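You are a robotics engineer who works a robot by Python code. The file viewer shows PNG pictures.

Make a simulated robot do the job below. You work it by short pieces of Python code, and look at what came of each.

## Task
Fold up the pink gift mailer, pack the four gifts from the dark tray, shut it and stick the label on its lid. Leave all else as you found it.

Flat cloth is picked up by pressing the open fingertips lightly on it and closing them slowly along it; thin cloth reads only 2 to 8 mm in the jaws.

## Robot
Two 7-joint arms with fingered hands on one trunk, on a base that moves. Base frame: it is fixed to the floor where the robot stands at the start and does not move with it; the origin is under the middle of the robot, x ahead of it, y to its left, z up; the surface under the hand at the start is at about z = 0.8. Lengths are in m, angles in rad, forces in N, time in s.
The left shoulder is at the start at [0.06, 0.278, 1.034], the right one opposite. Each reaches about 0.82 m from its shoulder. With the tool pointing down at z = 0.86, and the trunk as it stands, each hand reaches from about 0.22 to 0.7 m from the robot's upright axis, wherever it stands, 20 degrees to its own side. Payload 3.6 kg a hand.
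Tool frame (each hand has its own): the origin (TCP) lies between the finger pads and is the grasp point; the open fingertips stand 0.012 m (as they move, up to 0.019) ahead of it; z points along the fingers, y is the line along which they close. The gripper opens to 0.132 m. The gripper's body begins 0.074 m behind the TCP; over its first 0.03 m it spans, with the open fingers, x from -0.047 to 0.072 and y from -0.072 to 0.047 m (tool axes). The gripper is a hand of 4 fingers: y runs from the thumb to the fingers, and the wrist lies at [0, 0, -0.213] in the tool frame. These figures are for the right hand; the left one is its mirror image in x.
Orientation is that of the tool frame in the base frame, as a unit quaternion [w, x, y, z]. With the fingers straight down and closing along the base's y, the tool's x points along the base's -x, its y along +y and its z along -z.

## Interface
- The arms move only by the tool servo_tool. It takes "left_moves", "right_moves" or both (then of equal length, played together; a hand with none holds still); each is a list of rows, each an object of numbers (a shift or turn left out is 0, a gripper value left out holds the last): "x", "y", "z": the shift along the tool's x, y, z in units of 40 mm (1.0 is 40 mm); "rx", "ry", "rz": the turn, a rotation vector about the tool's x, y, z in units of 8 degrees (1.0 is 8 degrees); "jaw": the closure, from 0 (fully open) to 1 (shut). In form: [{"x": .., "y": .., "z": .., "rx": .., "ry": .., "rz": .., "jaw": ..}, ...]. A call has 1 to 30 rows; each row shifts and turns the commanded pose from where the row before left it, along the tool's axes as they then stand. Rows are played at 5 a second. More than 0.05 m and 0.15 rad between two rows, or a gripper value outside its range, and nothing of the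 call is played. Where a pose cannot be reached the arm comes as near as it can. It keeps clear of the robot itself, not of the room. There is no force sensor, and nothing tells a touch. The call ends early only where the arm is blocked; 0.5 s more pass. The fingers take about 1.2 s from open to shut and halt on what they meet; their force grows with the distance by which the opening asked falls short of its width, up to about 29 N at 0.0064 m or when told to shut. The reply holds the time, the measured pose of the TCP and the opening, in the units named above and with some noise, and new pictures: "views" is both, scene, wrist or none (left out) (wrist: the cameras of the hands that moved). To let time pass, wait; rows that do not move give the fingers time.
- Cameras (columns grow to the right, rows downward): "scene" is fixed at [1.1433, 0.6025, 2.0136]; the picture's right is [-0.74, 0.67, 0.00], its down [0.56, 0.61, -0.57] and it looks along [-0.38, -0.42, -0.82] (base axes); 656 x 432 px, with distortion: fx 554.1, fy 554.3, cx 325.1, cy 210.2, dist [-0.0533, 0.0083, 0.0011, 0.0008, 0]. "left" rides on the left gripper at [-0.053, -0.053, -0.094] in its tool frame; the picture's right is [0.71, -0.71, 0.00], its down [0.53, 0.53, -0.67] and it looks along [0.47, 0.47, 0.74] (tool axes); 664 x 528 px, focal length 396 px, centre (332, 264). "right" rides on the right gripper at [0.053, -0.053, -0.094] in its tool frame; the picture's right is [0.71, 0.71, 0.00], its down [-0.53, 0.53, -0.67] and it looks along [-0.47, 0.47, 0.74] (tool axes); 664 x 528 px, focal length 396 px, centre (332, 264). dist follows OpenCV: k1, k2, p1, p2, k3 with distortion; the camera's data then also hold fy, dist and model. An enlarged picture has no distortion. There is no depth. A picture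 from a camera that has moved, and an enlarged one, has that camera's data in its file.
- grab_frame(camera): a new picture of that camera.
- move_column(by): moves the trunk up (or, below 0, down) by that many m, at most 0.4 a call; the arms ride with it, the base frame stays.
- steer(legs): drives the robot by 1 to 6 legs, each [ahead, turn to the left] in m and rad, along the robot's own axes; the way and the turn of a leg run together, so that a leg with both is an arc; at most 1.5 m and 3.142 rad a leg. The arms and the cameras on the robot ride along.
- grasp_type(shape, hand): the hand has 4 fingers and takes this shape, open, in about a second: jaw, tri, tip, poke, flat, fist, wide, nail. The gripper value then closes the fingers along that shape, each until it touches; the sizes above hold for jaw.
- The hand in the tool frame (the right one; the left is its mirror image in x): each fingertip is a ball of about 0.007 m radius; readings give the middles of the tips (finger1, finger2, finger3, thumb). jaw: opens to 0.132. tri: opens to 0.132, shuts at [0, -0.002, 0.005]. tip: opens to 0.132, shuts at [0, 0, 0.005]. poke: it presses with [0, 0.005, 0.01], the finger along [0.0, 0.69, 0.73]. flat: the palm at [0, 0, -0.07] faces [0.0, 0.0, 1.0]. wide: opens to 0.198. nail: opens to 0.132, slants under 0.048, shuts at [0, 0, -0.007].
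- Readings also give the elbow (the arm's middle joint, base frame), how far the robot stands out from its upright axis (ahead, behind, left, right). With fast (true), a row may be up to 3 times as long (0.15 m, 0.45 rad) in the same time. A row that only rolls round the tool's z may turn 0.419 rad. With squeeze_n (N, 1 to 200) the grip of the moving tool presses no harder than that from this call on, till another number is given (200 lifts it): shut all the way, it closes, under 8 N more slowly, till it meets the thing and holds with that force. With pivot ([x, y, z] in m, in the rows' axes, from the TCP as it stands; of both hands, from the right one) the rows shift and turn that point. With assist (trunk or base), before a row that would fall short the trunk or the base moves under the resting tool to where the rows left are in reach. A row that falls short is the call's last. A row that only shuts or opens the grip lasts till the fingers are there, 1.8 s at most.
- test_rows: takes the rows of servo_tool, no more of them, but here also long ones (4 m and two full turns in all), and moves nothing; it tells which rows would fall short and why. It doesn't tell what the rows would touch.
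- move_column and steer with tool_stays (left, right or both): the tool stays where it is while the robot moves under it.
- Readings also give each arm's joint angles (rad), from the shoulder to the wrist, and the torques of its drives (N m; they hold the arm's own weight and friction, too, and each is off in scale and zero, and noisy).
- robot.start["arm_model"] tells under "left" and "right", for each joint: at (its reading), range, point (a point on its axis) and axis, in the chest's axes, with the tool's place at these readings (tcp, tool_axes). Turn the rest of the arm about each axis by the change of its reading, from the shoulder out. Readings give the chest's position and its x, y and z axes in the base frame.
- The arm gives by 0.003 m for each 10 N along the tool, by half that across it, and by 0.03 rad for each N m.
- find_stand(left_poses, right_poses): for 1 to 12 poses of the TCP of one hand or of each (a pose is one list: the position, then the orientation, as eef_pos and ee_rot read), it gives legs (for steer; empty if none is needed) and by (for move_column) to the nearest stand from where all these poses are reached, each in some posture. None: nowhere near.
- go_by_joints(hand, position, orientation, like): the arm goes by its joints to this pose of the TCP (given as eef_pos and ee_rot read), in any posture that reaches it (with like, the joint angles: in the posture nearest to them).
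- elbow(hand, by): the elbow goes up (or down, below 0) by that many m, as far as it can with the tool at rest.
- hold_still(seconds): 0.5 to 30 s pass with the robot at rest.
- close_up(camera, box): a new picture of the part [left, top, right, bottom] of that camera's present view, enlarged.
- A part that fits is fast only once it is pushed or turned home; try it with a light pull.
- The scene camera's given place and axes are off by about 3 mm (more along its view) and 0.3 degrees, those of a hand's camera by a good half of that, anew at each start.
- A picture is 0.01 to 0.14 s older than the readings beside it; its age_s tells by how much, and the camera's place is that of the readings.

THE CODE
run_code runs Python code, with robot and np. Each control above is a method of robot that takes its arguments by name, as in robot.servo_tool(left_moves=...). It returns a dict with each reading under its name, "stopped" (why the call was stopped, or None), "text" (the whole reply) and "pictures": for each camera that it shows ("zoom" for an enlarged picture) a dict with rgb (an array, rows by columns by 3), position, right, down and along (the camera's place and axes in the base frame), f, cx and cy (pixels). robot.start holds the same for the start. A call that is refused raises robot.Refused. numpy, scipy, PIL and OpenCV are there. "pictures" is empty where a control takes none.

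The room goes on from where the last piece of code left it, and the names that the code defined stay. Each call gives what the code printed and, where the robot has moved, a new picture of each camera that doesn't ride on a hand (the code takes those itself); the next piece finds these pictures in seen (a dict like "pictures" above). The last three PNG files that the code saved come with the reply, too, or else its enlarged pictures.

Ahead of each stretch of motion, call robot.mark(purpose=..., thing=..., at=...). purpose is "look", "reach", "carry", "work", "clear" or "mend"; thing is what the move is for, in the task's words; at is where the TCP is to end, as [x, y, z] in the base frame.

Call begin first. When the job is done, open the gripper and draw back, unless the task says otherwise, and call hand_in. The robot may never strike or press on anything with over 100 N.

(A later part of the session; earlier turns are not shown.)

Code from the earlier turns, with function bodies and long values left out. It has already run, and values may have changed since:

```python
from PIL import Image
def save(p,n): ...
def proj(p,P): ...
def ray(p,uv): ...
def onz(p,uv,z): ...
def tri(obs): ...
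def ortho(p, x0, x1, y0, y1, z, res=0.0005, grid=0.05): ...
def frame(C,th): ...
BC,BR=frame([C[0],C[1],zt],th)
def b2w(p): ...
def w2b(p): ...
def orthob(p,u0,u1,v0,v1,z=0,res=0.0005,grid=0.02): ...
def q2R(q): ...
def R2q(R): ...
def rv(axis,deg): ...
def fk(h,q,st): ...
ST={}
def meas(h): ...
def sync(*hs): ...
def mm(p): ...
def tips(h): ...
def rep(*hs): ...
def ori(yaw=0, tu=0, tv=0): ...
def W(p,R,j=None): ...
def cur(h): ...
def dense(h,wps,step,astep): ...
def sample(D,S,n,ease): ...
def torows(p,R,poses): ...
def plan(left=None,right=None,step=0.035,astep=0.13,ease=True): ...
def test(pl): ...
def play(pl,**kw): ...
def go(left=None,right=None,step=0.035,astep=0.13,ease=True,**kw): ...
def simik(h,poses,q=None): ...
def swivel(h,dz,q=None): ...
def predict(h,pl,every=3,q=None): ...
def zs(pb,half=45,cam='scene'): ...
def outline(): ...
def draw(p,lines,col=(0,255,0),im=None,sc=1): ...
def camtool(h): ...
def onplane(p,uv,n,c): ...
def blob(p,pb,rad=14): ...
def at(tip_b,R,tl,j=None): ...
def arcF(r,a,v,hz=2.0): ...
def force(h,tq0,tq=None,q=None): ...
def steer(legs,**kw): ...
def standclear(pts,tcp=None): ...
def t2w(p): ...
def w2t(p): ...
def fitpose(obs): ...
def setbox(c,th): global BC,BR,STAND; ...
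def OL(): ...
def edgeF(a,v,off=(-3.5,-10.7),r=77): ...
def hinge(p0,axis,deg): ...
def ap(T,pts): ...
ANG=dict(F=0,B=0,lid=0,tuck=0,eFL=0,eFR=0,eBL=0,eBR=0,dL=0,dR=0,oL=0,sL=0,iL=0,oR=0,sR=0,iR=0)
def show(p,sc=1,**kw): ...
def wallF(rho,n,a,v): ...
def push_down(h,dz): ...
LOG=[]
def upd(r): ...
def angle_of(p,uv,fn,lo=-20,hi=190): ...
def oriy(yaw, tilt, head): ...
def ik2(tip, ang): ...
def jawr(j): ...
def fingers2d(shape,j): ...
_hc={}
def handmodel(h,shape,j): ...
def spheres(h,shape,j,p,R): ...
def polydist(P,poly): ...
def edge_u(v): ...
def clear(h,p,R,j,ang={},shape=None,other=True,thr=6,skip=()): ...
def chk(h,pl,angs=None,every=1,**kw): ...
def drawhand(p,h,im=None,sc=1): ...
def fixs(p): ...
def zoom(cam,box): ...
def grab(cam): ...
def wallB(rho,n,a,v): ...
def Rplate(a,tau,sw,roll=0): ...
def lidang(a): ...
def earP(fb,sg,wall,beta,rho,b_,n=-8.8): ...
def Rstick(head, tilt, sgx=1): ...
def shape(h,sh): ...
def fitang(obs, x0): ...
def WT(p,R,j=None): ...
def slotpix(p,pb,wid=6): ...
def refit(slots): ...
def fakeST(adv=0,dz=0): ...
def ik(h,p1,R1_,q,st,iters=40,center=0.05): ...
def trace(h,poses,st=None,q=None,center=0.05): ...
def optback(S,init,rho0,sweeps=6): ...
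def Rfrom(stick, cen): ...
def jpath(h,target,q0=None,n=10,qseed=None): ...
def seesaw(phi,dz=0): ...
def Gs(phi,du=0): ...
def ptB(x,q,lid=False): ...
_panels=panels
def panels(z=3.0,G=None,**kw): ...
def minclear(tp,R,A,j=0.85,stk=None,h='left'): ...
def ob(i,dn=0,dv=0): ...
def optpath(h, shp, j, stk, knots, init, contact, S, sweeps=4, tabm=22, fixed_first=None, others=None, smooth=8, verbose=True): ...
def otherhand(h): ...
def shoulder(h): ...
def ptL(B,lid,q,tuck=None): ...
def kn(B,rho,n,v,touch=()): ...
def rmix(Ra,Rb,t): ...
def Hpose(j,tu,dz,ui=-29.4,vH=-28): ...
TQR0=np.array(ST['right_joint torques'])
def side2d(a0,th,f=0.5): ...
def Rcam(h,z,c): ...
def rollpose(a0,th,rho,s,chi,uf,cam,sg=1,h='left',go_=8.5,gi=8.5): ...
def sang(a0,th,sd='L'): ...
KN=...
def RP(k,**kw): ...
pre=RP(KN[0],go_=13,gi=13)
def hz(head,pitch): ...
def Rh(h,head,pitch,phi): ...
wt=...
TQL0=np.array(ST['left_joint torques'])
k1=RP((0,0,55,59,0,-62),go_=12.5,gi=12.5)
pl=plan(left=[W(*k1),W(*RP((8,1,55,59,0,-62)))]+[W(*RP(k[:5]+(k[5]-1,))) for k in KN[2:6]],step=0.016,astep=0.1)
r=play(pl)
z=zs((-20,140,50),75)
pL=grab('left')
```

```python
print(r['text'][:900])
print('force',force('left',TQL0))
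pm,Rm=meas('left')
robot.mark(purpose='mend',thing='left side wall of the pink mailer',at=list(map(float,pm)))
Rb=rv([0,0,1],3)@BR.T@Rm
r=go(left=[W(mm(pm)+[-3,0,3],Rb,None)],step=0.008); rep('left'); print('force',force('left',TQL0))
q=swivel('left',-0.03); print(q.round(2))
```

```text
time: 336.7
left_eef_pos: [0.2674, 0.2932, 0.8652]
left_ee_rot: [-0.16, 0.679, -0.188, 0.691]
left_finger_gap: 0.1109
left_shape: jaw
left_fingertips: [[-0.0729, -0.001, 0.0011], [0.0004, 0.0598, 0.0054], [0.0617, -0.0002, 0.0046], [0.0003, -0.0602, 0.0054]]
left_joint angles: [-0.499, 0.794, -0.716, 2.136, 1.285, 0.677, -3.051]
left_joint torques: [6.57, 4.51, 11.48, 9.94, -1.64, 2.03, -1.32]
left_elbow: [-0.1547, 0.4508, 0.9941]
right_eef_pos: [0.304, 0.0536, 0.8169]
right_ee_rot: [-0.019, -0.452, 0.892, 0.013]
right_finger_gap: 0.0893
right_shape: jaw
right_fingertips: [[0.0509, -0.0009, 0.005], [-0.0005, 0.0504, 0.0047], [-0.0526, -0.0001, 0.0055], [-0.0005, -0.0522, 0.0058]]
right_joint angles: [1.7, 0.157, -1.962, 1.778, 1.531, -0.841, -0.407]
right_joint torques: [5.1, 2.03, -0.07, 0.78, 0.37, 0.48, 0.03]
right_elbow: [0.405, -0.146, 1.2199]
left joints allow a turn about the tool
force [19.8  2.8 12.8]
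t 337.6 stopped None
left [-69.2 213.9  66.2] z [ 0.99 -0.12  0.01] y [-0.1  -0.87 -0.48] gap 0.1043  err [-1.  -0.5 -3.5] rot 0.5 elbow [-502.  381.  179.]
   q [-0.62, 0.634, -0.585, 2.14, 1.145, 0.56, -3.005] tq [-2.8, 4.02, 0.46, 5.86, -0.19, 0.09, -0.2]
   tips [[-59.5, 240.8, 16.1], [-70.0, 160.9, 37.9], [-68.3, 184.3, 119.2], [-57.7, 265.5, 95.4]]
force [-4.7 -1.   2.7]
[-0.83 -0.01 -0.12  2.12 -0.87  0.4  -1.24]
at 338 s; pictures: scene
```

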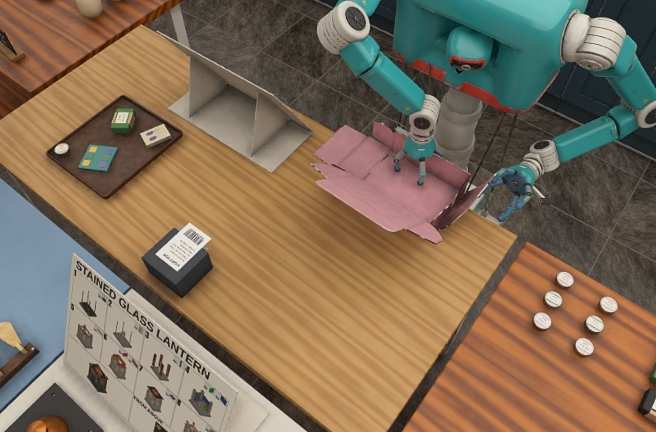

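```python
K2=[(60,28,58,56,8,-63),(65,33,58,56,22,-57),(71,40,58,56,48,-52),(77,48,58,55,74,-48),(84,58,57,55,90,-46)]
pl=plan(left=[W(*RP(k)) for k in K2],step=0.016,astep=0.11); test(pl)
for i,(p,R,j) in enumerate(pl['left']):
    c=clear('left',mm(p),BR.T@R,round(j,2),{**ANG,'oL':200},thr=14,other=False); c={a:b for a,b in c.items() if a.startswith(('table','dL','lid','F:','B:'))}
    if c: print(i,mm(p),c)
predict('left',pl,2)
print('with the elbow 12 mm lower'); predict('left',pl,2,q=swivel('left',-0.012))
```

```text
left 18 rows: every row is in reach
0 [-65. 212.  76.] elbow [-514.  367.  178.] q [-0.65  0.58 -0.52  2.16  1.07  0.47 -3.  ] err 0 stand 647
2 [-53. 204.  87.] elbow [-498.  389.  181.] q [-0.6   0.64 -0.48  2.18  0.98  0.37 -2.98] err 0 stand 658
4 [-42. 195.  93.] elbow [-458.  438.  198.] q [-0.49  0.82 -0.52  2.18  0.95  0.32 -2.9 ] err 0 stand 676
6 [-33. 185.  97.] elbow [-403.  484.  228.] q [-0.33  1.03 -0.62  2.18  0.91  0.3  -2.77] err 0 stand 691
8 [-23. 175. 101.] elbow [-338.  515.  268.] q [-0.07  1.22 -0.81  2.16  0.84  0.31 -2.59] err 0 stand 700
10 [-17. 162. 101.] elbow [-275.  526.  309.] q [ 0.27  1.34 -1.1   2.14  0.69  0.31 -2.35] err 0 stand 700
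12 [-11. 149. 101.] elbow [-215.  520.  349.] q [ 0.68  1.37 -1.47  2.1   0.47  0.35 -2.04] err 0 stand 692
14 [ -7. 135.  98.] elbow [-161.  501.  386.] q [ 1.06  1.32 -1.79  2.06  0.27  0.34 -1.74] err 0 stand 671
16 [ -5. 121.  95.] elbow [-115.  470.  420.] q [ 1.35  1.21 -2.03  2.02  0.16  0.36 -1.54] err 0 stand 645
17 [ -4. 119.  95.] elbow [-106.  463.  427.] q [ 1.4   1.18 -2.08  2.01  0.15  0.37 -1.5 ] err 0 stand 639
with the elbow 12 mm lower
0 [-65. 212.  76.] elbow [-548.  268.  168.] q [-0.78  0.24 -0.27  2.15 -0.03  0.25 -2.02] err 0 stand 647
2 [-53. 204.  87.] elbow [-530.  316.  166.] q [-0.7   0.39 -0.29  2.17 -0.07  0.22 -2.03] err 0 stand 658
4 [-42. 195.  93.] elbow [-494.  384.  175.] q [-0.59  0.61 -0.33  2.18 -0.07  0.2  -1.97] err 0 stand 676
6 [-33. 185.  97.] elbow [-444.  446.  198.] q [-0.45  0.84 -0.41  2.17 -0.05  0.19 -1.89] err 0 stand 691
8 [-23. 175. 101.] elbow [-382.  492.  232.] q [-0.25  1.05 -0.55  2.15 -0.03  0.22 -1.8 ] err 0 stand 700
10 [-17. 162. 101.] elbow [-315.  518.  274.] q [ 0.03  1.23 -0.78  2.13 -0.04  0.25 -1.67] err 0 stand 700
12 [-11. 149. 101.] elbow [-250.  523.  314.] q [ 0.4   1.32 -1.1   2.09 -0.12  0.31 -1.49] err 0 stand 692
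14 [ -7. 135.  98.] elbow [-191.  512.  353.] q [ 0.79  1.33 -1.45  2.06 -0.27  0.34 -1.25] err 0 stand 671
16 [ -5. 121.  95.] elbow [-144.  490.  384.] q [ 1.09  1.26 -1.7   2.03 -0.4   0.38 -1.03] err 0 stand 645
17 [ -4. 119.  95.] elbow [-135.  485.  390.] q [ 1.15  1.24 -1.74  2.01 -0.42  0.4  -0.99] err 0 stand 639
at 338 s; pictures: scene
```

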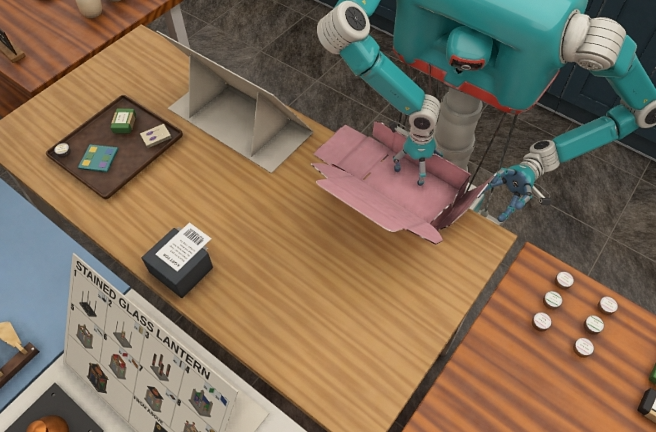

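```python
pl=plan(left=[W(*RP(k)) for k in K2],step=0.016,astep=0.09)
robot.mark(purpose='work',thing='left side wall of the pink mailer',at=list(map(float,pl['left'][-1][0])))
r=play(pl); rep()
z=zs((0,100,70),75); save(z,'a.png')
A={**ANG,**sang(84,58),'eFL':90,'eBL':86}
Image.fromarray(show(z,sc=1.5,**A)).save('b.png')
pL=grab('left'); Image.fromarray(show(pL,**A)).save('c.png')
```

```text
t 342.5 stopped None
left [ -1.7 122.1  93.4] z [ 0.   -0.83 -0.56] y [-0.7   0.4  -0.59] gap 0.1054  err [ 2.6  3.4 -1.2] rot 0.3 elbow [-110.  472.  419.]
   q [1.349, 1.21, -2.009, 2.019, 0.007, 0.36, -1.377] tq [9.61, 3.16, 4.65, 1.44, 0.25, 0.11, 0.0]
   tips [[40.1, 140.7, 56.5], [-42.9, 141.6, 55.6], [-44.8, 93.9, 125.5], [40.5, 94.4, 125.1]]
right [-62.3 -28.   18.5] z [-0.04  0.01 -1.  ] y [-0.71  0.7   0.04] gap 0.0893  err [ 2.9  0.  11.7] rot 2.1 elbow [  11. -241.  418.]
   q [1.703, 0.155, -1.96, 1.782, 1.532, -0.845, -0.401] tq [5.26, 2.49, -0.8, -0.33, -0.05, 0.62, 0.04]
   tips [[-97.5, -63.8, 14.9], [-98.2, 7.7, 15.6], [-25.7, 9.6, 11.6], [-26.7, -64.0, 10.6]]
at 342 s; pictures: scene, a.png, b.png, c.png
```

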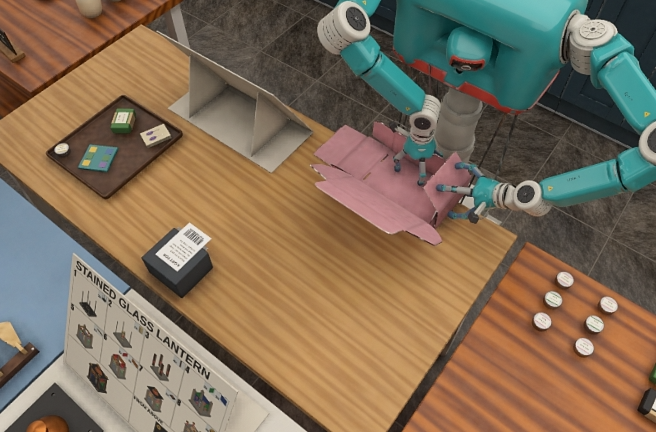

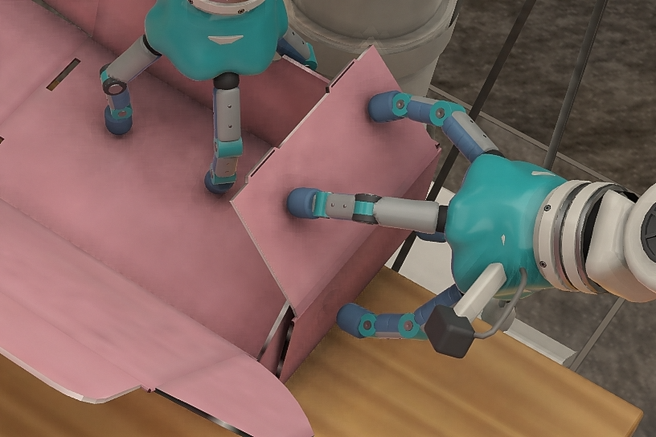

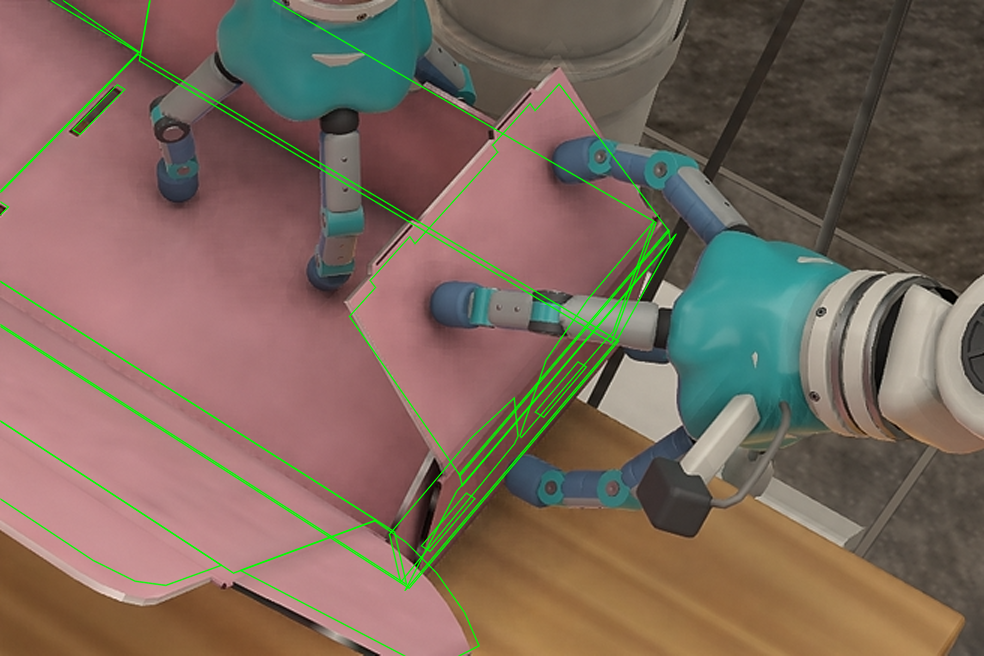

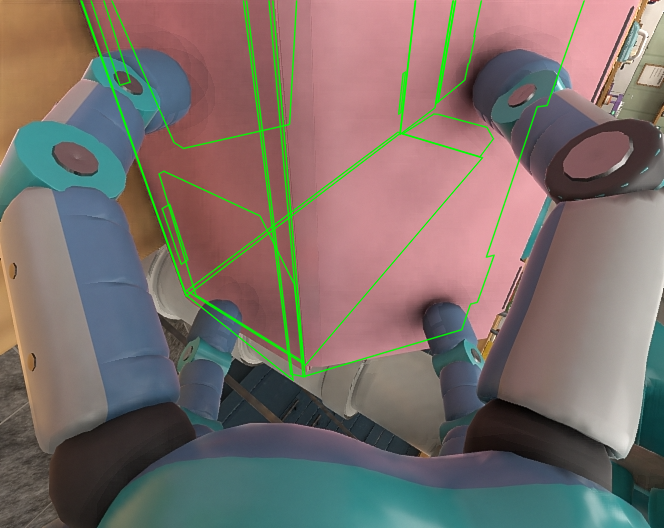

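```python
def ptS(a0,th,s,u,n=0,sg=1,f=0.5):
    h0,h1,h2,d0,d2=side2d(a0,th,f); q=h2+s*d2+n*np.array([d2[1],-d2[0]]); return np.array([u,sg*q[0],q[1]])
print(fitang([(z,(232,203),lambda x:ptS(x[0],x[1],76.3,80,1)),(z,(372,45),lambda x:ptS(x[0],x[1],76.3,-80,1)),(z,(296,314),lambda x:ptS(x[0],x[1],0,80,1))],[88,50]))
z=zs((90,0,80),110); save(z,'a.png')
z2=zs((70,120,80),20); save(z2,'b.png')
pr=grab('right'); save(pr,'c.png')
```

```text
(array([88.9, 48.7]), array([-6.5,  6.1,  6.2, -4.7, -0.6, -0. ]))
at 342 s; pictures: a.png, b.png, c.png
```

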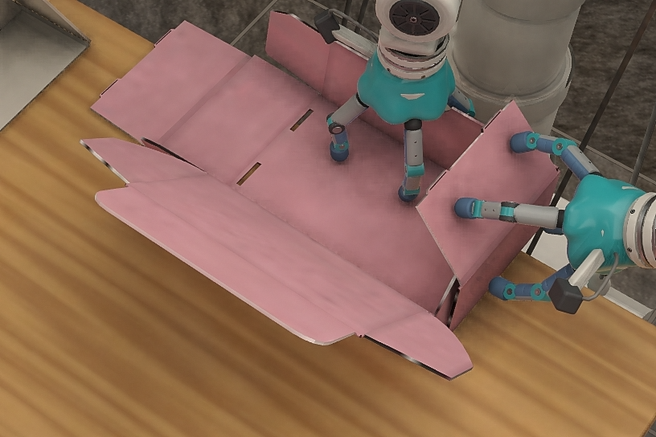

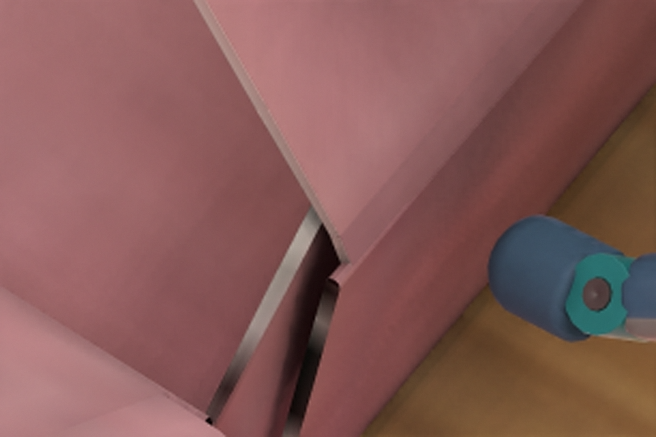

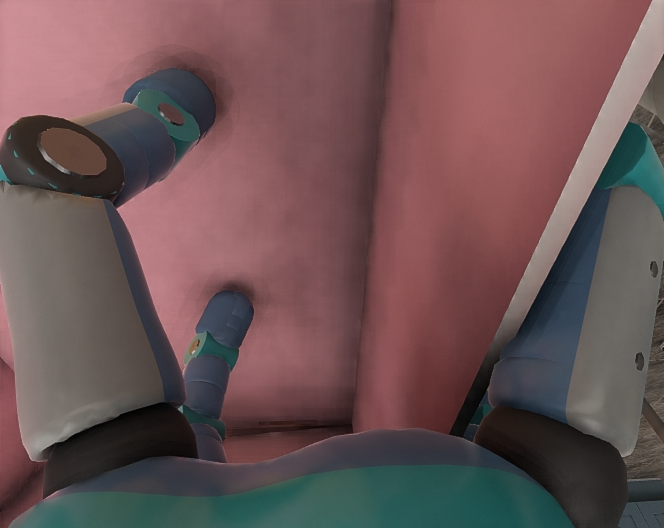

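```python
def Bnow(n='a.png'):
    z=zs((90,0,80),110); save(z,n); return z
K3=[(88,70,56,55,90,-45),(90,80,56,55,90,-44),(90,90,55,54,90,-44)]
pl=plan(left=[W(*RP(k)) for k in K3],right=[Hpose(0.39,-5.5,13.5,ui=-29.5)],step=0.008,astep=0.06)
robot.mark(purpose='work',thing='left inner wall of the pink mailer',at=list(map(float,pl['left'][-1][0])))
TQL1=np.array(ST['left_joint torques'])
r=play(pl); rep()
z=Bnow()
z2=zs((70,120,80),20); save(z2,'b.png')
pL=grab('left'); Image.fromarray(show(pL,**{**ANG,**sang(90,90)})).save('c.png')
```

```text
t 345.0 stopped None
left [ -3.5 106.5  87. ] z [ 0.   -0.5  -0.86] y [-0.71  0.61 -0.36] gap 0.083  err [2.3 5.5 7.7] rot 1.4 elbow [-40. 349. 524.]
   q [1.899, 0.838, -2.461, 2.14, 0.058, 0.028, -1.051] tq [5.12, -3.21, 0.43, 0.32, 0.06, -0.26, -0.02]
   tips [[27.0, 130.3, 67.8], [-34.7, 130.1, 67.0], [-42.8, 70.1, 103.5], [33.4, 73.0, 101.5]]
right [-61.3 -25.6  17.7] z [-0.06  0.   -1.  ] y [-0.71  0.7   0.04] gap 0.0744  err [ 1.   2.4 11. ] rot 2.3 elbow [  11. -241.  419.]
   q [1.695, 0.159, -1.953, 1.759, 1.559, -0.852, -0.433] tq [5.55, 1.56, 0.1, -0.74, -0.04, 0.75, -0.06]
   tips [[-90.2, -55.0, 15.1], [-88.6, 0.6, 14.3], [-30.8, 5.1, 12.0], [-28.1, -58.8, 10.9]]
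at 345 s; pictures: scene, a.png, b.png, c.png
```

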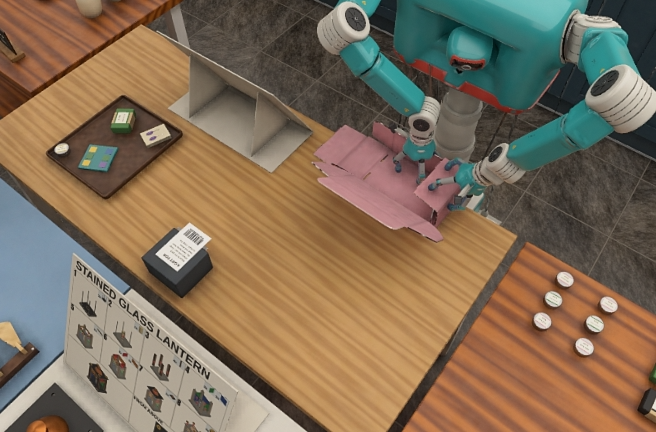

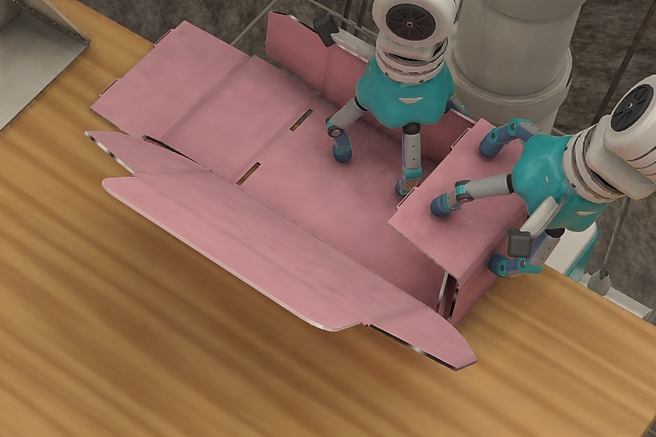

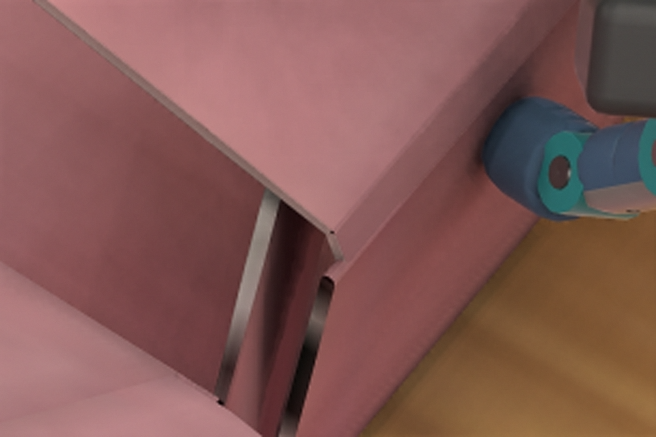

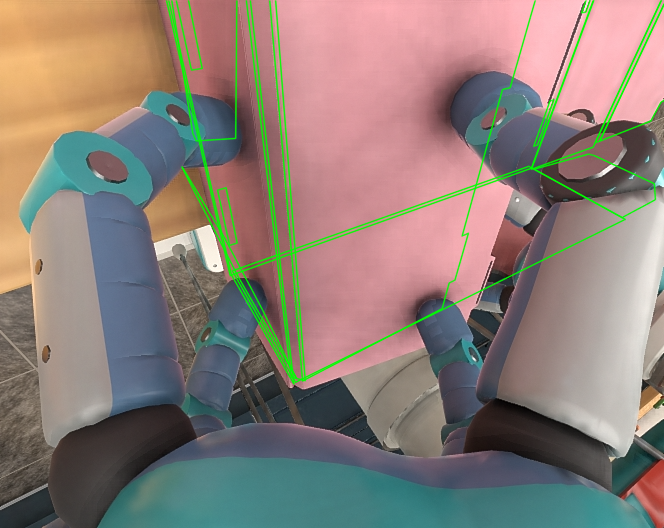

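```python
def lidB(z,uv1,uv2): return fitang([(z,uv1,lambda x:ptL(x[0],x[1],(313,113,3))),(z,uv2,lambda x:ptL(x[0],x[1],(313,-113,3)))],[70,-27])
print(lidB(z,(366,325),(133,175)), force('left',TQL1))
upd(robot.hold_still(seconds=8)); rep('left')
z=Bnow()
z2=zs((70,120,80),20); save(z2,'b.png')
```

```text
(array([ 67.7, -24.6]), array([ 0.6,  1.2, -0.2, -1. ])) [  1.2  -6.  -24.1]
t 353.0 stopped None
left [ -3.6 106.2  86.9] z [ 0.01 -0.51 -0.86] y [-0.71  0.6  -0.36] gap 0.0916  err [2.3 5.2 7.6] rot 1.6 elbow [-42. 354. 524.]
   q [1.895, 0.841, -2.457, 2.143, 0.058, 0.023, -1.052] tq [5.73, -2.43, 0.59, 0.45, 0.02, -0.3, -0.07]
   tips [[32.3, 135.1, 64.0], [-40.4, 135.0, 63.4], [-42.7, 69.7, 103.3], [33.4, 71.5, 101.9]]
at 353 s; pictures: scene, a.png, b.png
```

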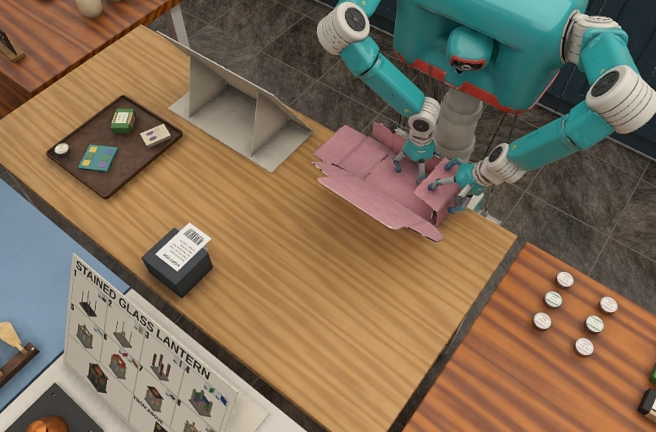

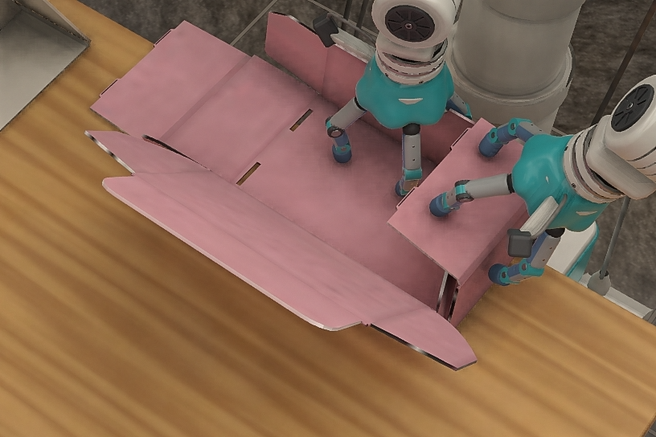

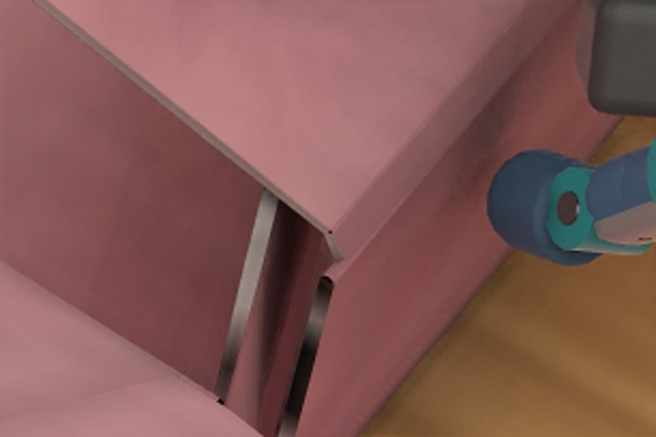

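```python
_f2d=fingers2d
def wider(j): return 105-98*j
def fingers2d(shape,j):
    if shape=='wide':
        r=wider(j)
        if r<=73: return _f2d('jaw',(73-r)/66)
        t=(r-73)/32; return [ik2((r,5.2-24.2*t),-7-31*t)]*4
    return _f2d(shape,j)
for k in list(_hc):
    if k[1]=='wide': del _hc[k]
print(np.round(fingers2d('wide',0)[0],1).tolist(),np.round(fingers2d('wide',0.13)[0],1).tolist())
print('dR flat',_panels(1.5,B=0,lid=0)['dR'].round().tolist()); print('eBR flat',_panels(1.5,B=0,lid=0)['eBR'].round().tolist())
ANG.update(B=68,lid=-24.6,eBL=103,eFL=90,oL=90,sL=15,iL=63)
def Wp(bt,al,j=0,tv=12):
    R=rv([0,1,0],al)@ori(0,0,tv); F=fingers2d('wide',j)[0][-1]
    return np.array(bt,float)-R@np.array([-F[0],0,F[1]]),R,j
for bt,al,j,B,F in (((100,-150,102),8,0,68,74),((120,-148,73),8,0,68,74),((108,-140,70),7,0,80,74),((99,-136,70),5,0,88,74),((99,-136,70),0,0,88,78),((96,-136,63),0,0.09,91,91)):
    p,R,j=Wp(bt,al,j); Ff=fingers2d('wide',j)[0][-1]
    print(bt,'TCP',p.round(),'front tip',(p+R@[Ff[0],0,Ff[1]]).round(),clear('right',p,R,j,{**ANG,'B':B,'F':F,'eFR':0},shape='wide',thr=9))
print(lidB(z,(366,325),(133,175)))
```

```text
[[37.0, -95.0], [87.4, -60.7], [94.2, -32.9], [105.0, -19.0]] [[37.0, -95.0], [81.9, -53.7], [84.6, -25.2], [92.3, -9.4]]
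dR flat [[160.0, -113.0, 2.0], [162.0, -128.0, 2.0], [175.0, -146.0, 2.0], [200.0, -167.0, 2.0], [226.0, -182.0, 2.0], [282.0, -182.0, 2.0], [306.0, -113.0, 2.0], [160.0, -113.0, 2.0]]
eBR flat [[155.0, -121.0, 2.0], [152.0, -170.0, 2.0], [138.0, -196.0, 2.0], [88.0, -196.0, 2.0], [84.0, -193.0, 2.0], [84.0, -121.0, 2.0], [155.0, -121.0, 2.0]]
(100, -150, 102) TCP [  -7. -146.   98.] front tip [-108. -150.  131.] {}
(120, -148, 73) TCP [  13. -144.   69.] front tip [ -88. -148.  102.] {'eBR:f2m': 8.8, 'eBR:f2d': 3.7, 'eBR:f2T': 4.5, 'dR:f2m': 1.9, 'dR:f2d': -0.3, 'dR:f2T': 4.2}
(108, -140, 70) TCP [   2. -136.   64.] front tip [-100. -140.   96.] {'eBR:f2m': 2.6, 'eBR:f2d': 2.1, 'eBR:f2T': 7.9, 'dR:f2m': -5.9, 'dR:f2d': 1.1, 'dR:f2p': 6.1}
(99, -136, 70) TCP [  -7. -132.   61.] front tip [-110. -136.   88.] {'eFR:f0T': 8.9, 'eBR:f2m': 1.9, 'eBR:f2d': 2.6, 'eBR:f2T': 8.8, 'dR:f2m': -7.6, 'dR:f2d': 2.8, 'dR:f2p': 0.8}
(99, -136, 70) TCP [  -6. -132.   51.] front tip [-111. -136.   70.] {'eFR:f0d': 1.1, 'eFR:f0m': 1.1, 'eFR:f0T': 8.3, 'eBR:f2m': 0.4, 'eBR:f2d': 1.6, 'eBR:f2T': 8.8, 'dR:f2m': -6.7, 'dR:f2d': 2.7, 'dR:f2p': 3.4}
(96, -136, 63) TCP [  -0. -133.   51.] front tip [ -96. -136.   63.] {'eFR:f0d': 4.0, 'eFR:f0m': 1.0, 'eBR:f2m': 0.7, 'eBR:f2d': 3.7, 'dR:f2m': -7.8, 'dR:f2p': -6.0}
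(array([ 67.7, -24.6]), array([ 0.6,  1.2, -0.2, -1. ]))
at 353 s; pictures: none, as the robot has not moved
```

```python
print(np.round(fingers2d('tip',0.85)[0],1).tolist())
def Fk(mid,tv,yw=0,al=0,flip=True,j=0.85):
    # mid: midpoint of the two side fingertips; al: front one higher; yw: front one leads
    R=rv([0,0,1],-yw)@rv([0,1,0],al)@ori(180 if flip else 0,0,tv)
    return np.array(mid,float)-R@np.array([0,0,-8.]),R,j
def forktips(p,R): 
    a,b=p+R@[95,0,-8],p+R@[-95,0,-8]; return (a.round(),b.round()) if a[0]<b[0] else (b.round(),a.round())
FK=[(((-20,-190,112),40,6,-8),dict(B=68,F=74,eFR=0,eBR=0)),
    (((-20,-180,72),45,6,-10),dict(B=68,F=74,eFR=0,eBR=0)),
    (((24,-176,72),45,6,-10),dict(B=68,F=80,eFR=30,eBR=0)),
    (((24,-172,55),48,4,0),dict(B=68,F=80,eFR=30,eBR=0)),
    (((8,-145,55),54,2,0),dict(B=76,F=80,eFR=25,eBR=15)),
    (((0,-120,55),58,0,0),dict(B=84,F=84,eFR=20,eBR=20)),
    (((0,-106,55),60,0,0),dict(B=88,F=88,eFR=20,eBR=20))]
for flip in (True,False):
    print('flip',flip); q=np.array(ST['right_joint angles'])
    for a,A in FK:
        p,R,j=Fk(*a,flip=flip); c=clear('right',p,R,j,{**ANG,**A},shape='tip',thr=10)
        q,e,pts=ik('right',b2w(p/1000),BR@R,q,ST,iters=60)
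        print(*forktips(p,R),c); print('      q',q.round(2),round(e),'elbow',mm(pts[3]).round(),'wrist',mm(pts[5]).round(),'stand',round(standclear(pts)))
```

```text
[[37.0, -95.0], [79.2, -51.0], [86.2, -23.2], [95.0, -8.0]]
flip True
[-114. -180.   99.] [  74. -200.  125.] {}
      q [ 1.77  1.02 -2.4   2.36 -0.38 -0.32 -1.54] 0 elbow [ -41. -493.  498.] wrist [ -55. -319.  267.] stand 189
[-113. -170.   56.] [  73. -190.   88.] {'eFR:f2m': 0.8, 'eFR:f2d': 3.2, 'eFR:f2T': 9.0}
      q [ 1.44  1.06 -2.18  2.27 -0.39 -0.33 -1.75] 0 elbow [ -49. -524.  422.] wrist [ -60. -321.  215.] stand 167
[ -69. -166.   56.] [ 117. -186.   88.] {'eFR:f2m': -4.0, 'eFR:f2d': -3.4, 'eFR:f2T': -2.8}
      q [ 1.44  1.04 -2.11  2.14 -0.3  -0.19 -1.78] 0 elbow [ -44. -517.  422.] wrist [ -16. -317.  215.] stand 129
[ -71. -165.   55.] [ 119. -179.   55.] {'eFR:f2m': -4.4, 'eFR:f2d': -3.3, 'eFR:f2T': -1.7, 'eBR:f0d': 0.2, 'eBR:f0m': -1.2, 'eBR:f0T': 8.0}
      q [ 1.32  1.03 -1.99  1.99 -0.36  0.08 -1.67] 0 elbow [ -48. -522.  394.] wrist [  14. -324.  192.] stand 91
[ -87. -142.   55.] [ 103. -148.   55.] {'eFR:f2m': -5.2, 'eFR:f2d': -3.7, 'eFR:f2T': -1.4, 'eFR:f2p': -1.1, 'eBR:f0d': 3.1, 'eBR:f0m': -2.8, 'eBR:f0p': 1.0, 'eBR:f0T': 8.2}
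      q [ 1.17  1.01 -1.84  1.98 -0.43  0.1  -1.69] 0 elbow [ -58. -528.  357.] wrist [   2. -311.  175.] stand 95
[ -95. -120.   55.] [  95. -120.   55.] {'F:f2m': 2.8, 'F:f2d': -0.9, 'F:f2T': 1.5, 'B:f0d': -0.9, 'B:f0m': 2.8, 'B:f0T': 1.5, 'eFR:f2m': -4.3, 'eFR:f2d': -2.5, 'eFR:f2T': 1.6, 'eFR:f2p': -5.3, 'eBR:f0d': -2.5, 'eBR:f0m': -4.3, 'eBR:f0p': -5.3, 'eBR:f0T': 1.6}
      q [ 1.08  0.96 -1.74  1.96 -0.48  0.13 -1.68] 0 elbow [ -61. -522.  330.] wrist [   0. -294.  164.] stand 97
[ -95. -106.   55.] [  95. -106.   55.] {'F:f2m': -4.4, 'F:f2d': -0.7, 'F:f2T': 5.3, 'B:f0d': -0.7, 'B:f0m': -4.4, 'B:f0T': 5.3, 'lid:f0m': 9.8, 'eFR:f2m': -4.7, 'eFR:f2d': 1.4, 'eFR:f2p': -5.9, 'eBR:f0d': 1.4, 'eBR:f0m': -4.7, 'eBR:f0p': -5.9, 'dR:f0m': 5.2, 'dR:f0p': 5.5}
      q [ 1.03  0.93 -1.69  1.93 -0.52  0.13 -1.66] 0 elbow [ -62. -518.  316.] wrist [   0. -283.  157.] stand 98
flip False
[-114. -180.   99.] [  74. -200.  125.] {}
      q [ 1.3   1.24 -1.83  2.38  0.7  -0.4   0.35] 0 elbow [ -88. -564.  418.] wrist [ -56. -319.  267.] stand 189
[-113. -170.   56.] [  73. -190.   88.] {'eFR:f0d': 3.2, 'eFR:f0m': 0.8, 'eFR:f0T': 9.0}
      q [ 1.05  1.18 -1.71  2.28  0.5  -0.35  0.36] 0 elbow [ -99. -569.  360.] wrist [ -60. -321.  215.] stand 167
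[ -69. -166.   56.] [ 117. -186.   88.] {'eFR:f0d': -3.4, 'eFR:f0m': -4.0, 'eFR:f0T': -2.8}
      q [ 1.18  1.12 -1.78  2.14  0.68 -0.24  0.26] 0 elbow [ -75. -550.  377.] wrist [ -16. -317.  215.] stand 129
[ -71. -165.   55.] [ 119. -179.   55.] {'eFR:f0d': -3.3, 'eFR:f0m': -4.4, 'eFR:f0T': -1.7, 'eBR:f2m': -1.2, 'eBR:f2d': 0.2, 'eBR:f2T': 8.0}
      q [ 1.43  0.99 -2.13  1.98  0.86  0.11  0.31] 0 elbow [ -35. -505.  412.] wrist [  13. -324.  192.] stand 91
[ -87. -142.   55.] [ 103. -148.   55.] {'eFR:f0d': -3.7, 'eFR:f0m': -5.2, 'eFR:f0p': -1.1, 'eFR:f0T': -1.4, 'eBR:f2m': -2.8, 'eBR:f2d': 3.1, 'eBR:f2T': 8.2, 'eBR:f2p': 1.0}
      q [ 1.3   0.97 -2.01  1.98  0.78  0.12  0.3 ] 0 elbow [ -41. -511.  380.] wrist [   2. -311.  175.] stand 95
[ -95. -120.   55.] [  95. -120.   55.] {'F:f0d': -0.9, 'F:f0m': 2.8, 'F:f0T': 1.5, 'B:f2m': 2.8, 'B:f2d': -0.9, 'B:f2T': 1.5, 'eFR:f0d': -2.5, 'eFR:f0m': -4.3, 'eFR:f0p': -5.3, 'eFR:f0T': 1.6, 'eBR:f2m': -4.3, 'eBR:f2d': -2.5, 'eBR:f2T': 1.6, 'eBR:f2p': -5.3}
      q [ 1.24  0.93 -1.95  1.95  0.72  0.15  0.33] 0 elbow [ -39. -503.  359.] wrist [  -0. -294.  164.] stand 97
[ -95. -106.   55.] [  95. -106.   55.] {'F:f0d': -0.7, 'F:f0m': -4.4, 'F:f0T': 5.3, 'B:f2m': -4.4, 'B:f2d': -0.7, 'B:f2T': 5.3, 'lid:f2m': 9.8, 'eFR:f0d': 1.4, 'eFR:f0m': -4.7, 'eFR:cam': 6.1, 'eFR:f0p': -5.9, 'eBR:f2m': -4.7, 'eBR:f2d': 1.4, 'eBR:f2p': -5.9, 'dR:f2m': 5.2, 'dR:f2p': 5.5}
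      q [ 1.19  0.9  -1.89  1.93  0.68  0.15  0.35] 0 elbow [ -40. -500.  345.] wrist [  -0. -283.  157.] stand 98
at 353 s; pictures: none, as the robot has not moved
```

```python
f0=Fk(*FK[0][0],flip=False)
w=[Hpose(0.25,-3,5,ui=-28),W((-73,-28,45),ori(45,0,0),0.1),W((-76,-36,105),ori(42,0,3),0.1),W((-52,-105,126),ori(22,0,18),0.2),W(f0[0],f0[1],0.3)]
pl=plan(right=w,step=0.025); test(pl); chk('right',pl,{**ANG,'F':74},thr=6); predict('right',pl,4)
robot.mark(purpose='reach',thing='front and back walls of the pink mailer',at=list(map(float,W(*Fk(*FK[3][0],flip=False))[0])))
r=play(pl)
if not r['stopped']: shape('right','tip')
rep()
z=zs((10,-60,50),110); save(z,'a.png')
Image.fromarray(show(z,sc=1.5,**{**ANG,'F':74})).save('b.png')
pr=grab('right'); Image.fromarray(show(pr,**{**ANG,'F':74})).save('c.png')
```

```text
right 15 rows: every row is in reach
0 [-65. -28.  11.] {'base:f3d': -1.6, 'base:f2d': -1.6, 'base:f2T': -7.3, 'base:f3T': -7.3, 'F:f0m': 4.0, 'F:f1m': 4.0, 'F:f0p': -8.2, 'F:f1p': -8.2, 'table:f3d': 1.4, 'table:f2d': 1.4, 'table:f2T': -4.3, 'table:f3T': -4.3}
1 [-70. -28.  27.] {'F:f0p': 1.0, 'F:f1p': 1.0}
0 [-65. -28.  11.] elbow [   8. -241.  410.] q [ 1.67  0.15 -1.96  1.75  1.56 -0.85 -0.44] err 0 stand 227
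4 [-76. -35.  95.] elbow [   6. -259.  483.] q [ 1.86  0.28 -1.87  2.    1.54 -0.88 -0.24] err 0 stand 270
8 [ -53. -102.  125.] elbow [   2. -396.  495.] q [ 1.78  0.71 -1.92  2.29  1.27 -0.69  0.07] err 0 stand 230
12 [ -26. -168.  110.] elbow [ -61. -537.  434.] q [ 1.43  1.14 -1.89  2.39  0.8  -0.48  0.31] err 0 stand 197
14 [ -19. -185.  106.] elbow [ -88. -564.  418.] q [ 1.31  1.24 -1.84  2.38  0.7  -0.4   0.36] err 0 stand 189
t 358.0 stopped None
left [ -3.7 105.1  87.6] z [ 0.01 -0.51 -0.86] y [-0.71  0.61 -0.36] gap 0.0919  err [2.1 4.1 8.3] rot 1.6 elbow [-42. 354. 524.]
   q [1.899, 0.841, -2.459, 2.147, 0.058, 0.023, -1.052] tq [5.49, -1.75, 0.32, -0.35, 0.05, -0.52, -0.02]
   tips [[32.3, 133.8, 64.7], [-40.4, 134.1, 64.1], [-43.1, 68.8, 104.0], [33.1, 70.3, 102.6]]
right [ -15.2 -183.8  111.6] z [ 0.17  0.63 -0.76] y [-0.01  0.77  0.64] gap 0.1303  err [3.4 1.2 5.7] rot 0.3 elbow [ -86. -564.  420.]
   q [1.325, 1.25, -1.829, 2.391, 0.747, -0.403, 0.321] tq [7.29, 4.61, 5.67, 1.98, -0.09, 0.53, 0.03]
   tips [[-107.8, -178.6, 103.9], [-15.1, -124.3, 154.7], [75.2, -197.6, 129.3], [-13.9, -235.7, 61.8]]
at 358 s; pictures: scene, a.png, b.png, c.png
```

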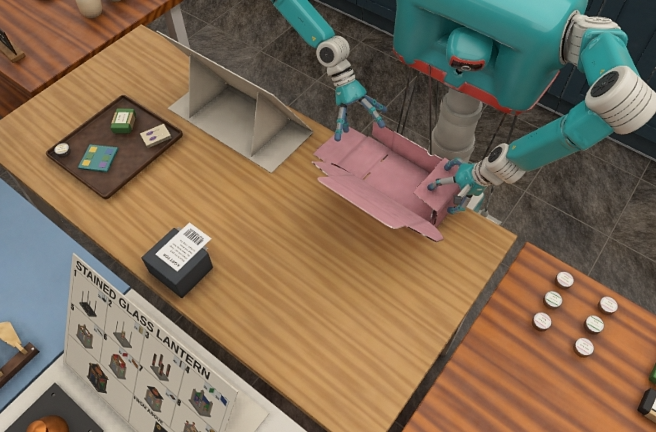

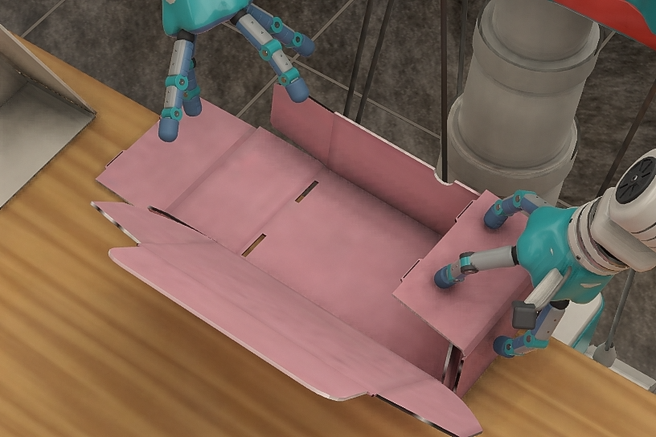

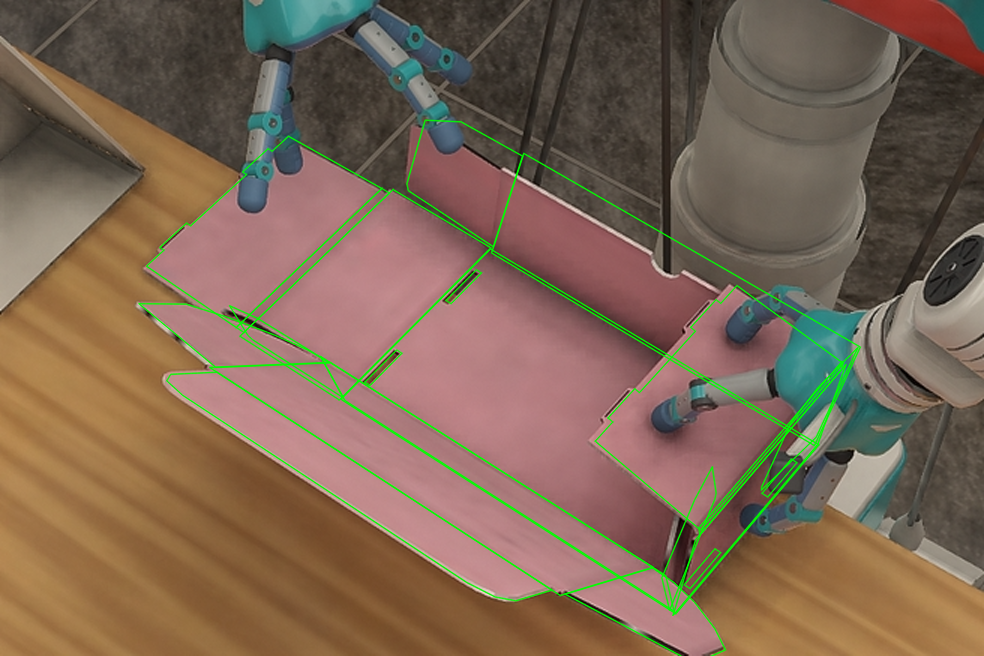

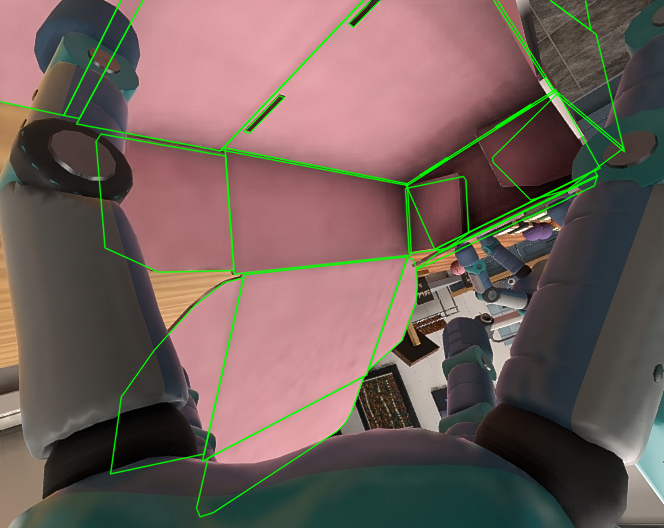

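```python
sync('right'); TQR0=np.array(ST['right_joint torques'])
WF=[((-3,-180,75),45,6,-10),((22,-177,73),45,6,-10),((24,-173,54),48,4,0),((12,-148,54),54,2,0)]
pl=plan(right=[W(*Fk(*a,flip=False)) for a in WF],step=0.014); test(pl)
chk('right',pl,{**ANG,'F':89,'eFR':25,'eBR':5},thr=2,every=2)
robot.mark(purpose='reach',thing='front and back walls of the pink mailer',at=list(map(float,pl['right'][-1][0])))
r=play(pl); rep()
A={**ANG,'F':89,'eFR':15,'eBR':20}
z=zs((10,-60,50),110); save(z,'a.png')
Image.fromarray(show(z,sc=1.5,**A)).save('b.png')
pr=grab('right'); Image.fromarray(show(pr,**A)).save('c.png')
```

```text
right 13 rows: every row is in reach
8 [  24. -169.   58.] {'eFR:f0d': 1.7, 'eFR:f0m': 0.9}
10 [  18. -153.   49.] {'eFR:f0d': 1.6, 'eFR:f0m': 0.5, 'eBR:f2m': -7.3, 'eBR:f2d': -1.3}
12 [  12. -142.   49.] {'eFR:f0m': 1.3, 'eBR:f2m': -7.1, 'eBR:f2d': -7.2, 'eBR:f2T': 0.0}
t 361.1 stopped None
left [ -3.7 104.9  87.3] z [ 0.01 -0.5  -0.86] y [-0.71  0.61 -0.36] gap 0.0919  err [2.1 3.9 8. ] rot 1.5 elbow [-42. 354. 524.]
   q [1.899, 0.841, -2.459, 2.145, 0.058, 0.023, -1.052] tq [5.74, -2.17, 0.75, -0.12, 0.08, -0.47, -0.03]
   tips [[32.2, 133.7, 64.5], [-40.5, 134.0, 63.8], [-43.1, 68.5, 103.7], [33.1, 70.1, 102.2]]
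right [  19.8 -152.2   49.8] z [ 0.08  0.8  -0.59] y [0.01 0.59 0.81] gap 0.0126  err [  7.6 -10.7   0.5] rot 3.0 elbow [ -48. -526.  379.]
   q [1.267, 1.025, -1.965, 1.997, 0.803, 0.087, 0.244] tq [5.09, -5.33, 3.02, 6.73, -0.19, 1.4, 0.12]
   tips [[-78.2, -153.3, 51.6], [20.0, -141.3, 58.0], [120.0, -171.9, 63.3], [20.1, -158.0, 35.3]]
at 361 s; pictures: scene, a.png, b.png, c.png
```

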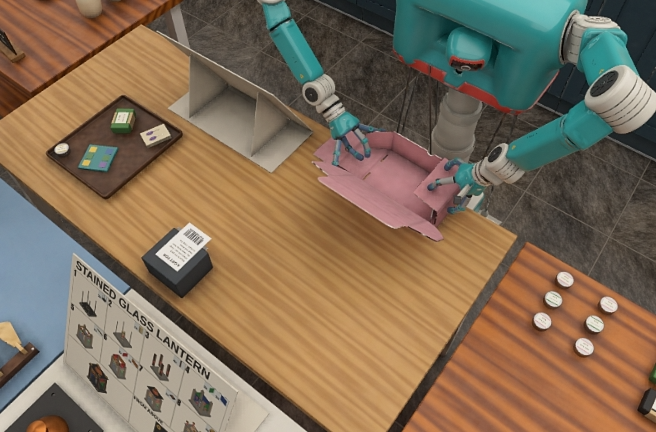

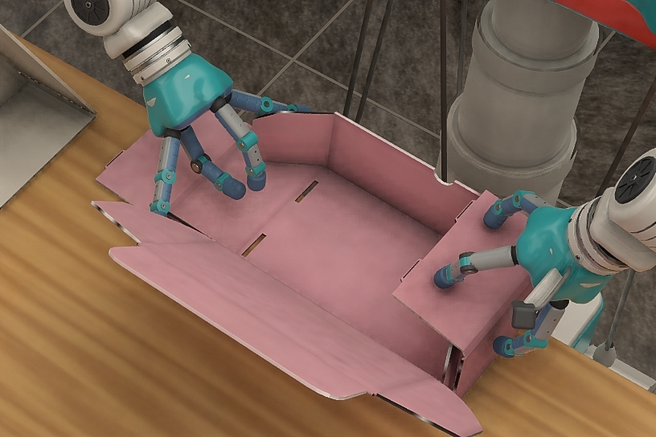

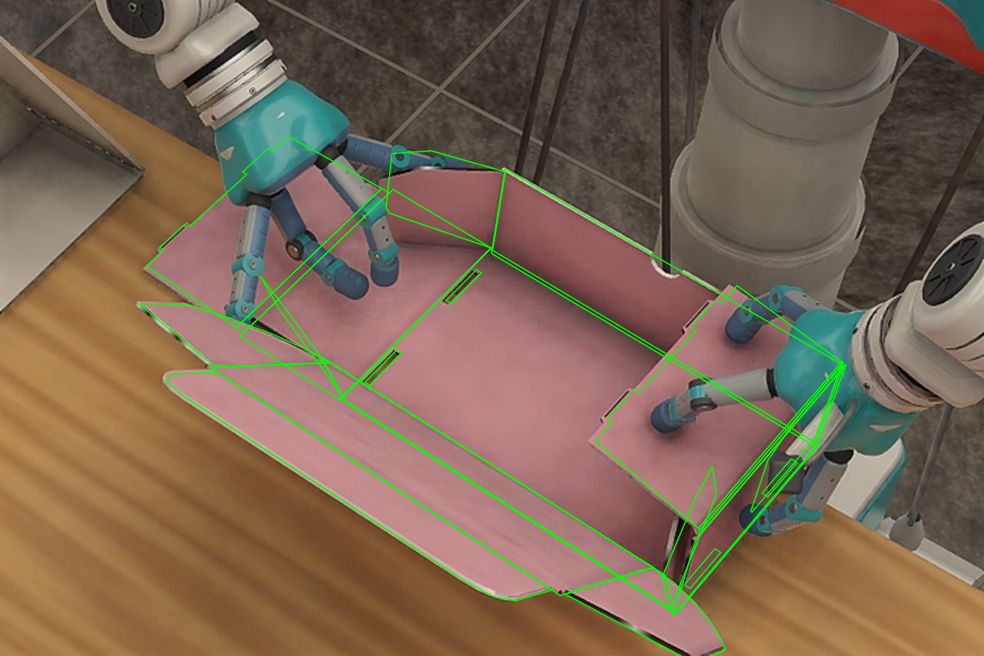

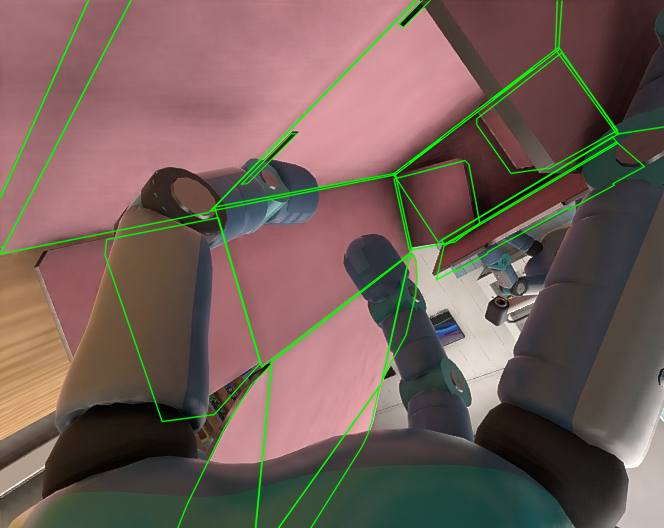

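```python
print(force('right',TQR0))
z2=zs((105,-180,65),18); save(z2,'a.png')
Image.fromarray(drawhand(z2,'right',im=show(z2,**{**ANG,'F':89,'eFR':30,'eBR':0}))).save('b.png')
pm,Rm=meas('right'); print(clear('right',mm(pm),BR.T@Rm,0.85,{**ANG,'eBR':0,'eFR':35,'F':89},thr=6))
print(ST['right_fingertips'])
```

```text
[ -7.2  17.8 -11.6]
{'eFR:f0d': 5.9, 'eFR:f0T': 5.5, 'eBR:f2m': -7.7, 'eBR:f2d': -6.0, 'eBR:f2T': 2.3}
[[0.0975, -0.0001, -0.0096], [0.0002, 0.0131, 0.0039], [-0.1018, 0.0001, -0.016], [-0.0001, -0.0151, 0.004]]
at 361 s; pictures: a.png, b.png
```

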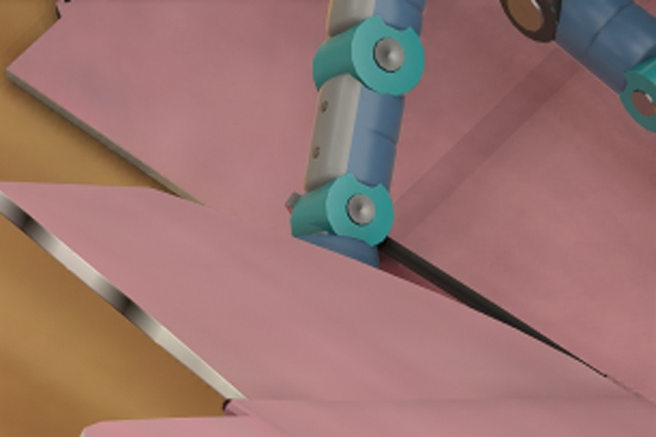

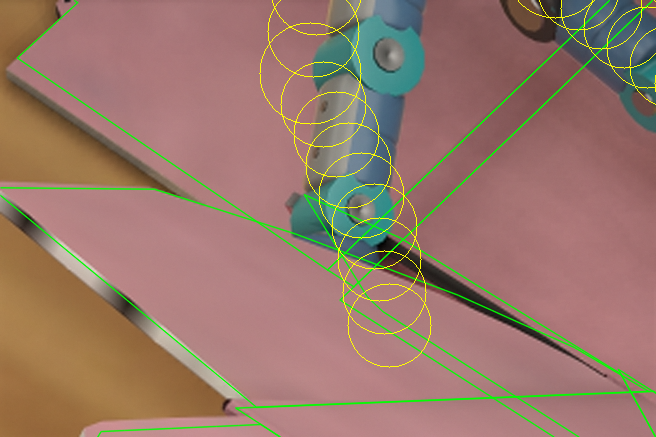

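```python
def inplane(p,uv,pos,R):
    d=ray(p,uv); n=R[:,1]; t=((pos-p['position'])@n)/(d@n); q=p['position']+t*d; return ((q-pos)@R*1000).round(1)[[0,2]]
pm,Rm=meas('right'); print('loaded',[inplane(z2,uv,pm,Rm) for uv in ((368,56),(343,211))])
L=[l for l in LOG if abs(l['time']-358.0)<0.15][-1]; p1,R1_=np.array(L['right_eef_pos']),q2R(L['right_ee_rot'])
print('free back',[inplane(z,uv,p1,R1_) for uv in ((180,40),(176,81),(172,110),(167,131))])
print('free front',[inplane(z,uv,p1,R1_) for uv in ((240,2),(271,24),(293,38),(306,46))])
```

```text
loaded [array([-67.7, -47.1]), array([-89.5, -28.6])]
Traceback (most recent call last):
  File "code123", line 5, in <module>
    L=[l for l in LOG if abs(l['time']-358.0)<0.15][-1]; p1,R1_=np.array(L['right_eef_pos']),q2R(L['right_ee_rot'])
                                                                                                 ~^^^^^^^^^^^^^^^^
KeyError: 'right_ee_rot'
at 361 s; pictures: none, as the robot has not moved
```

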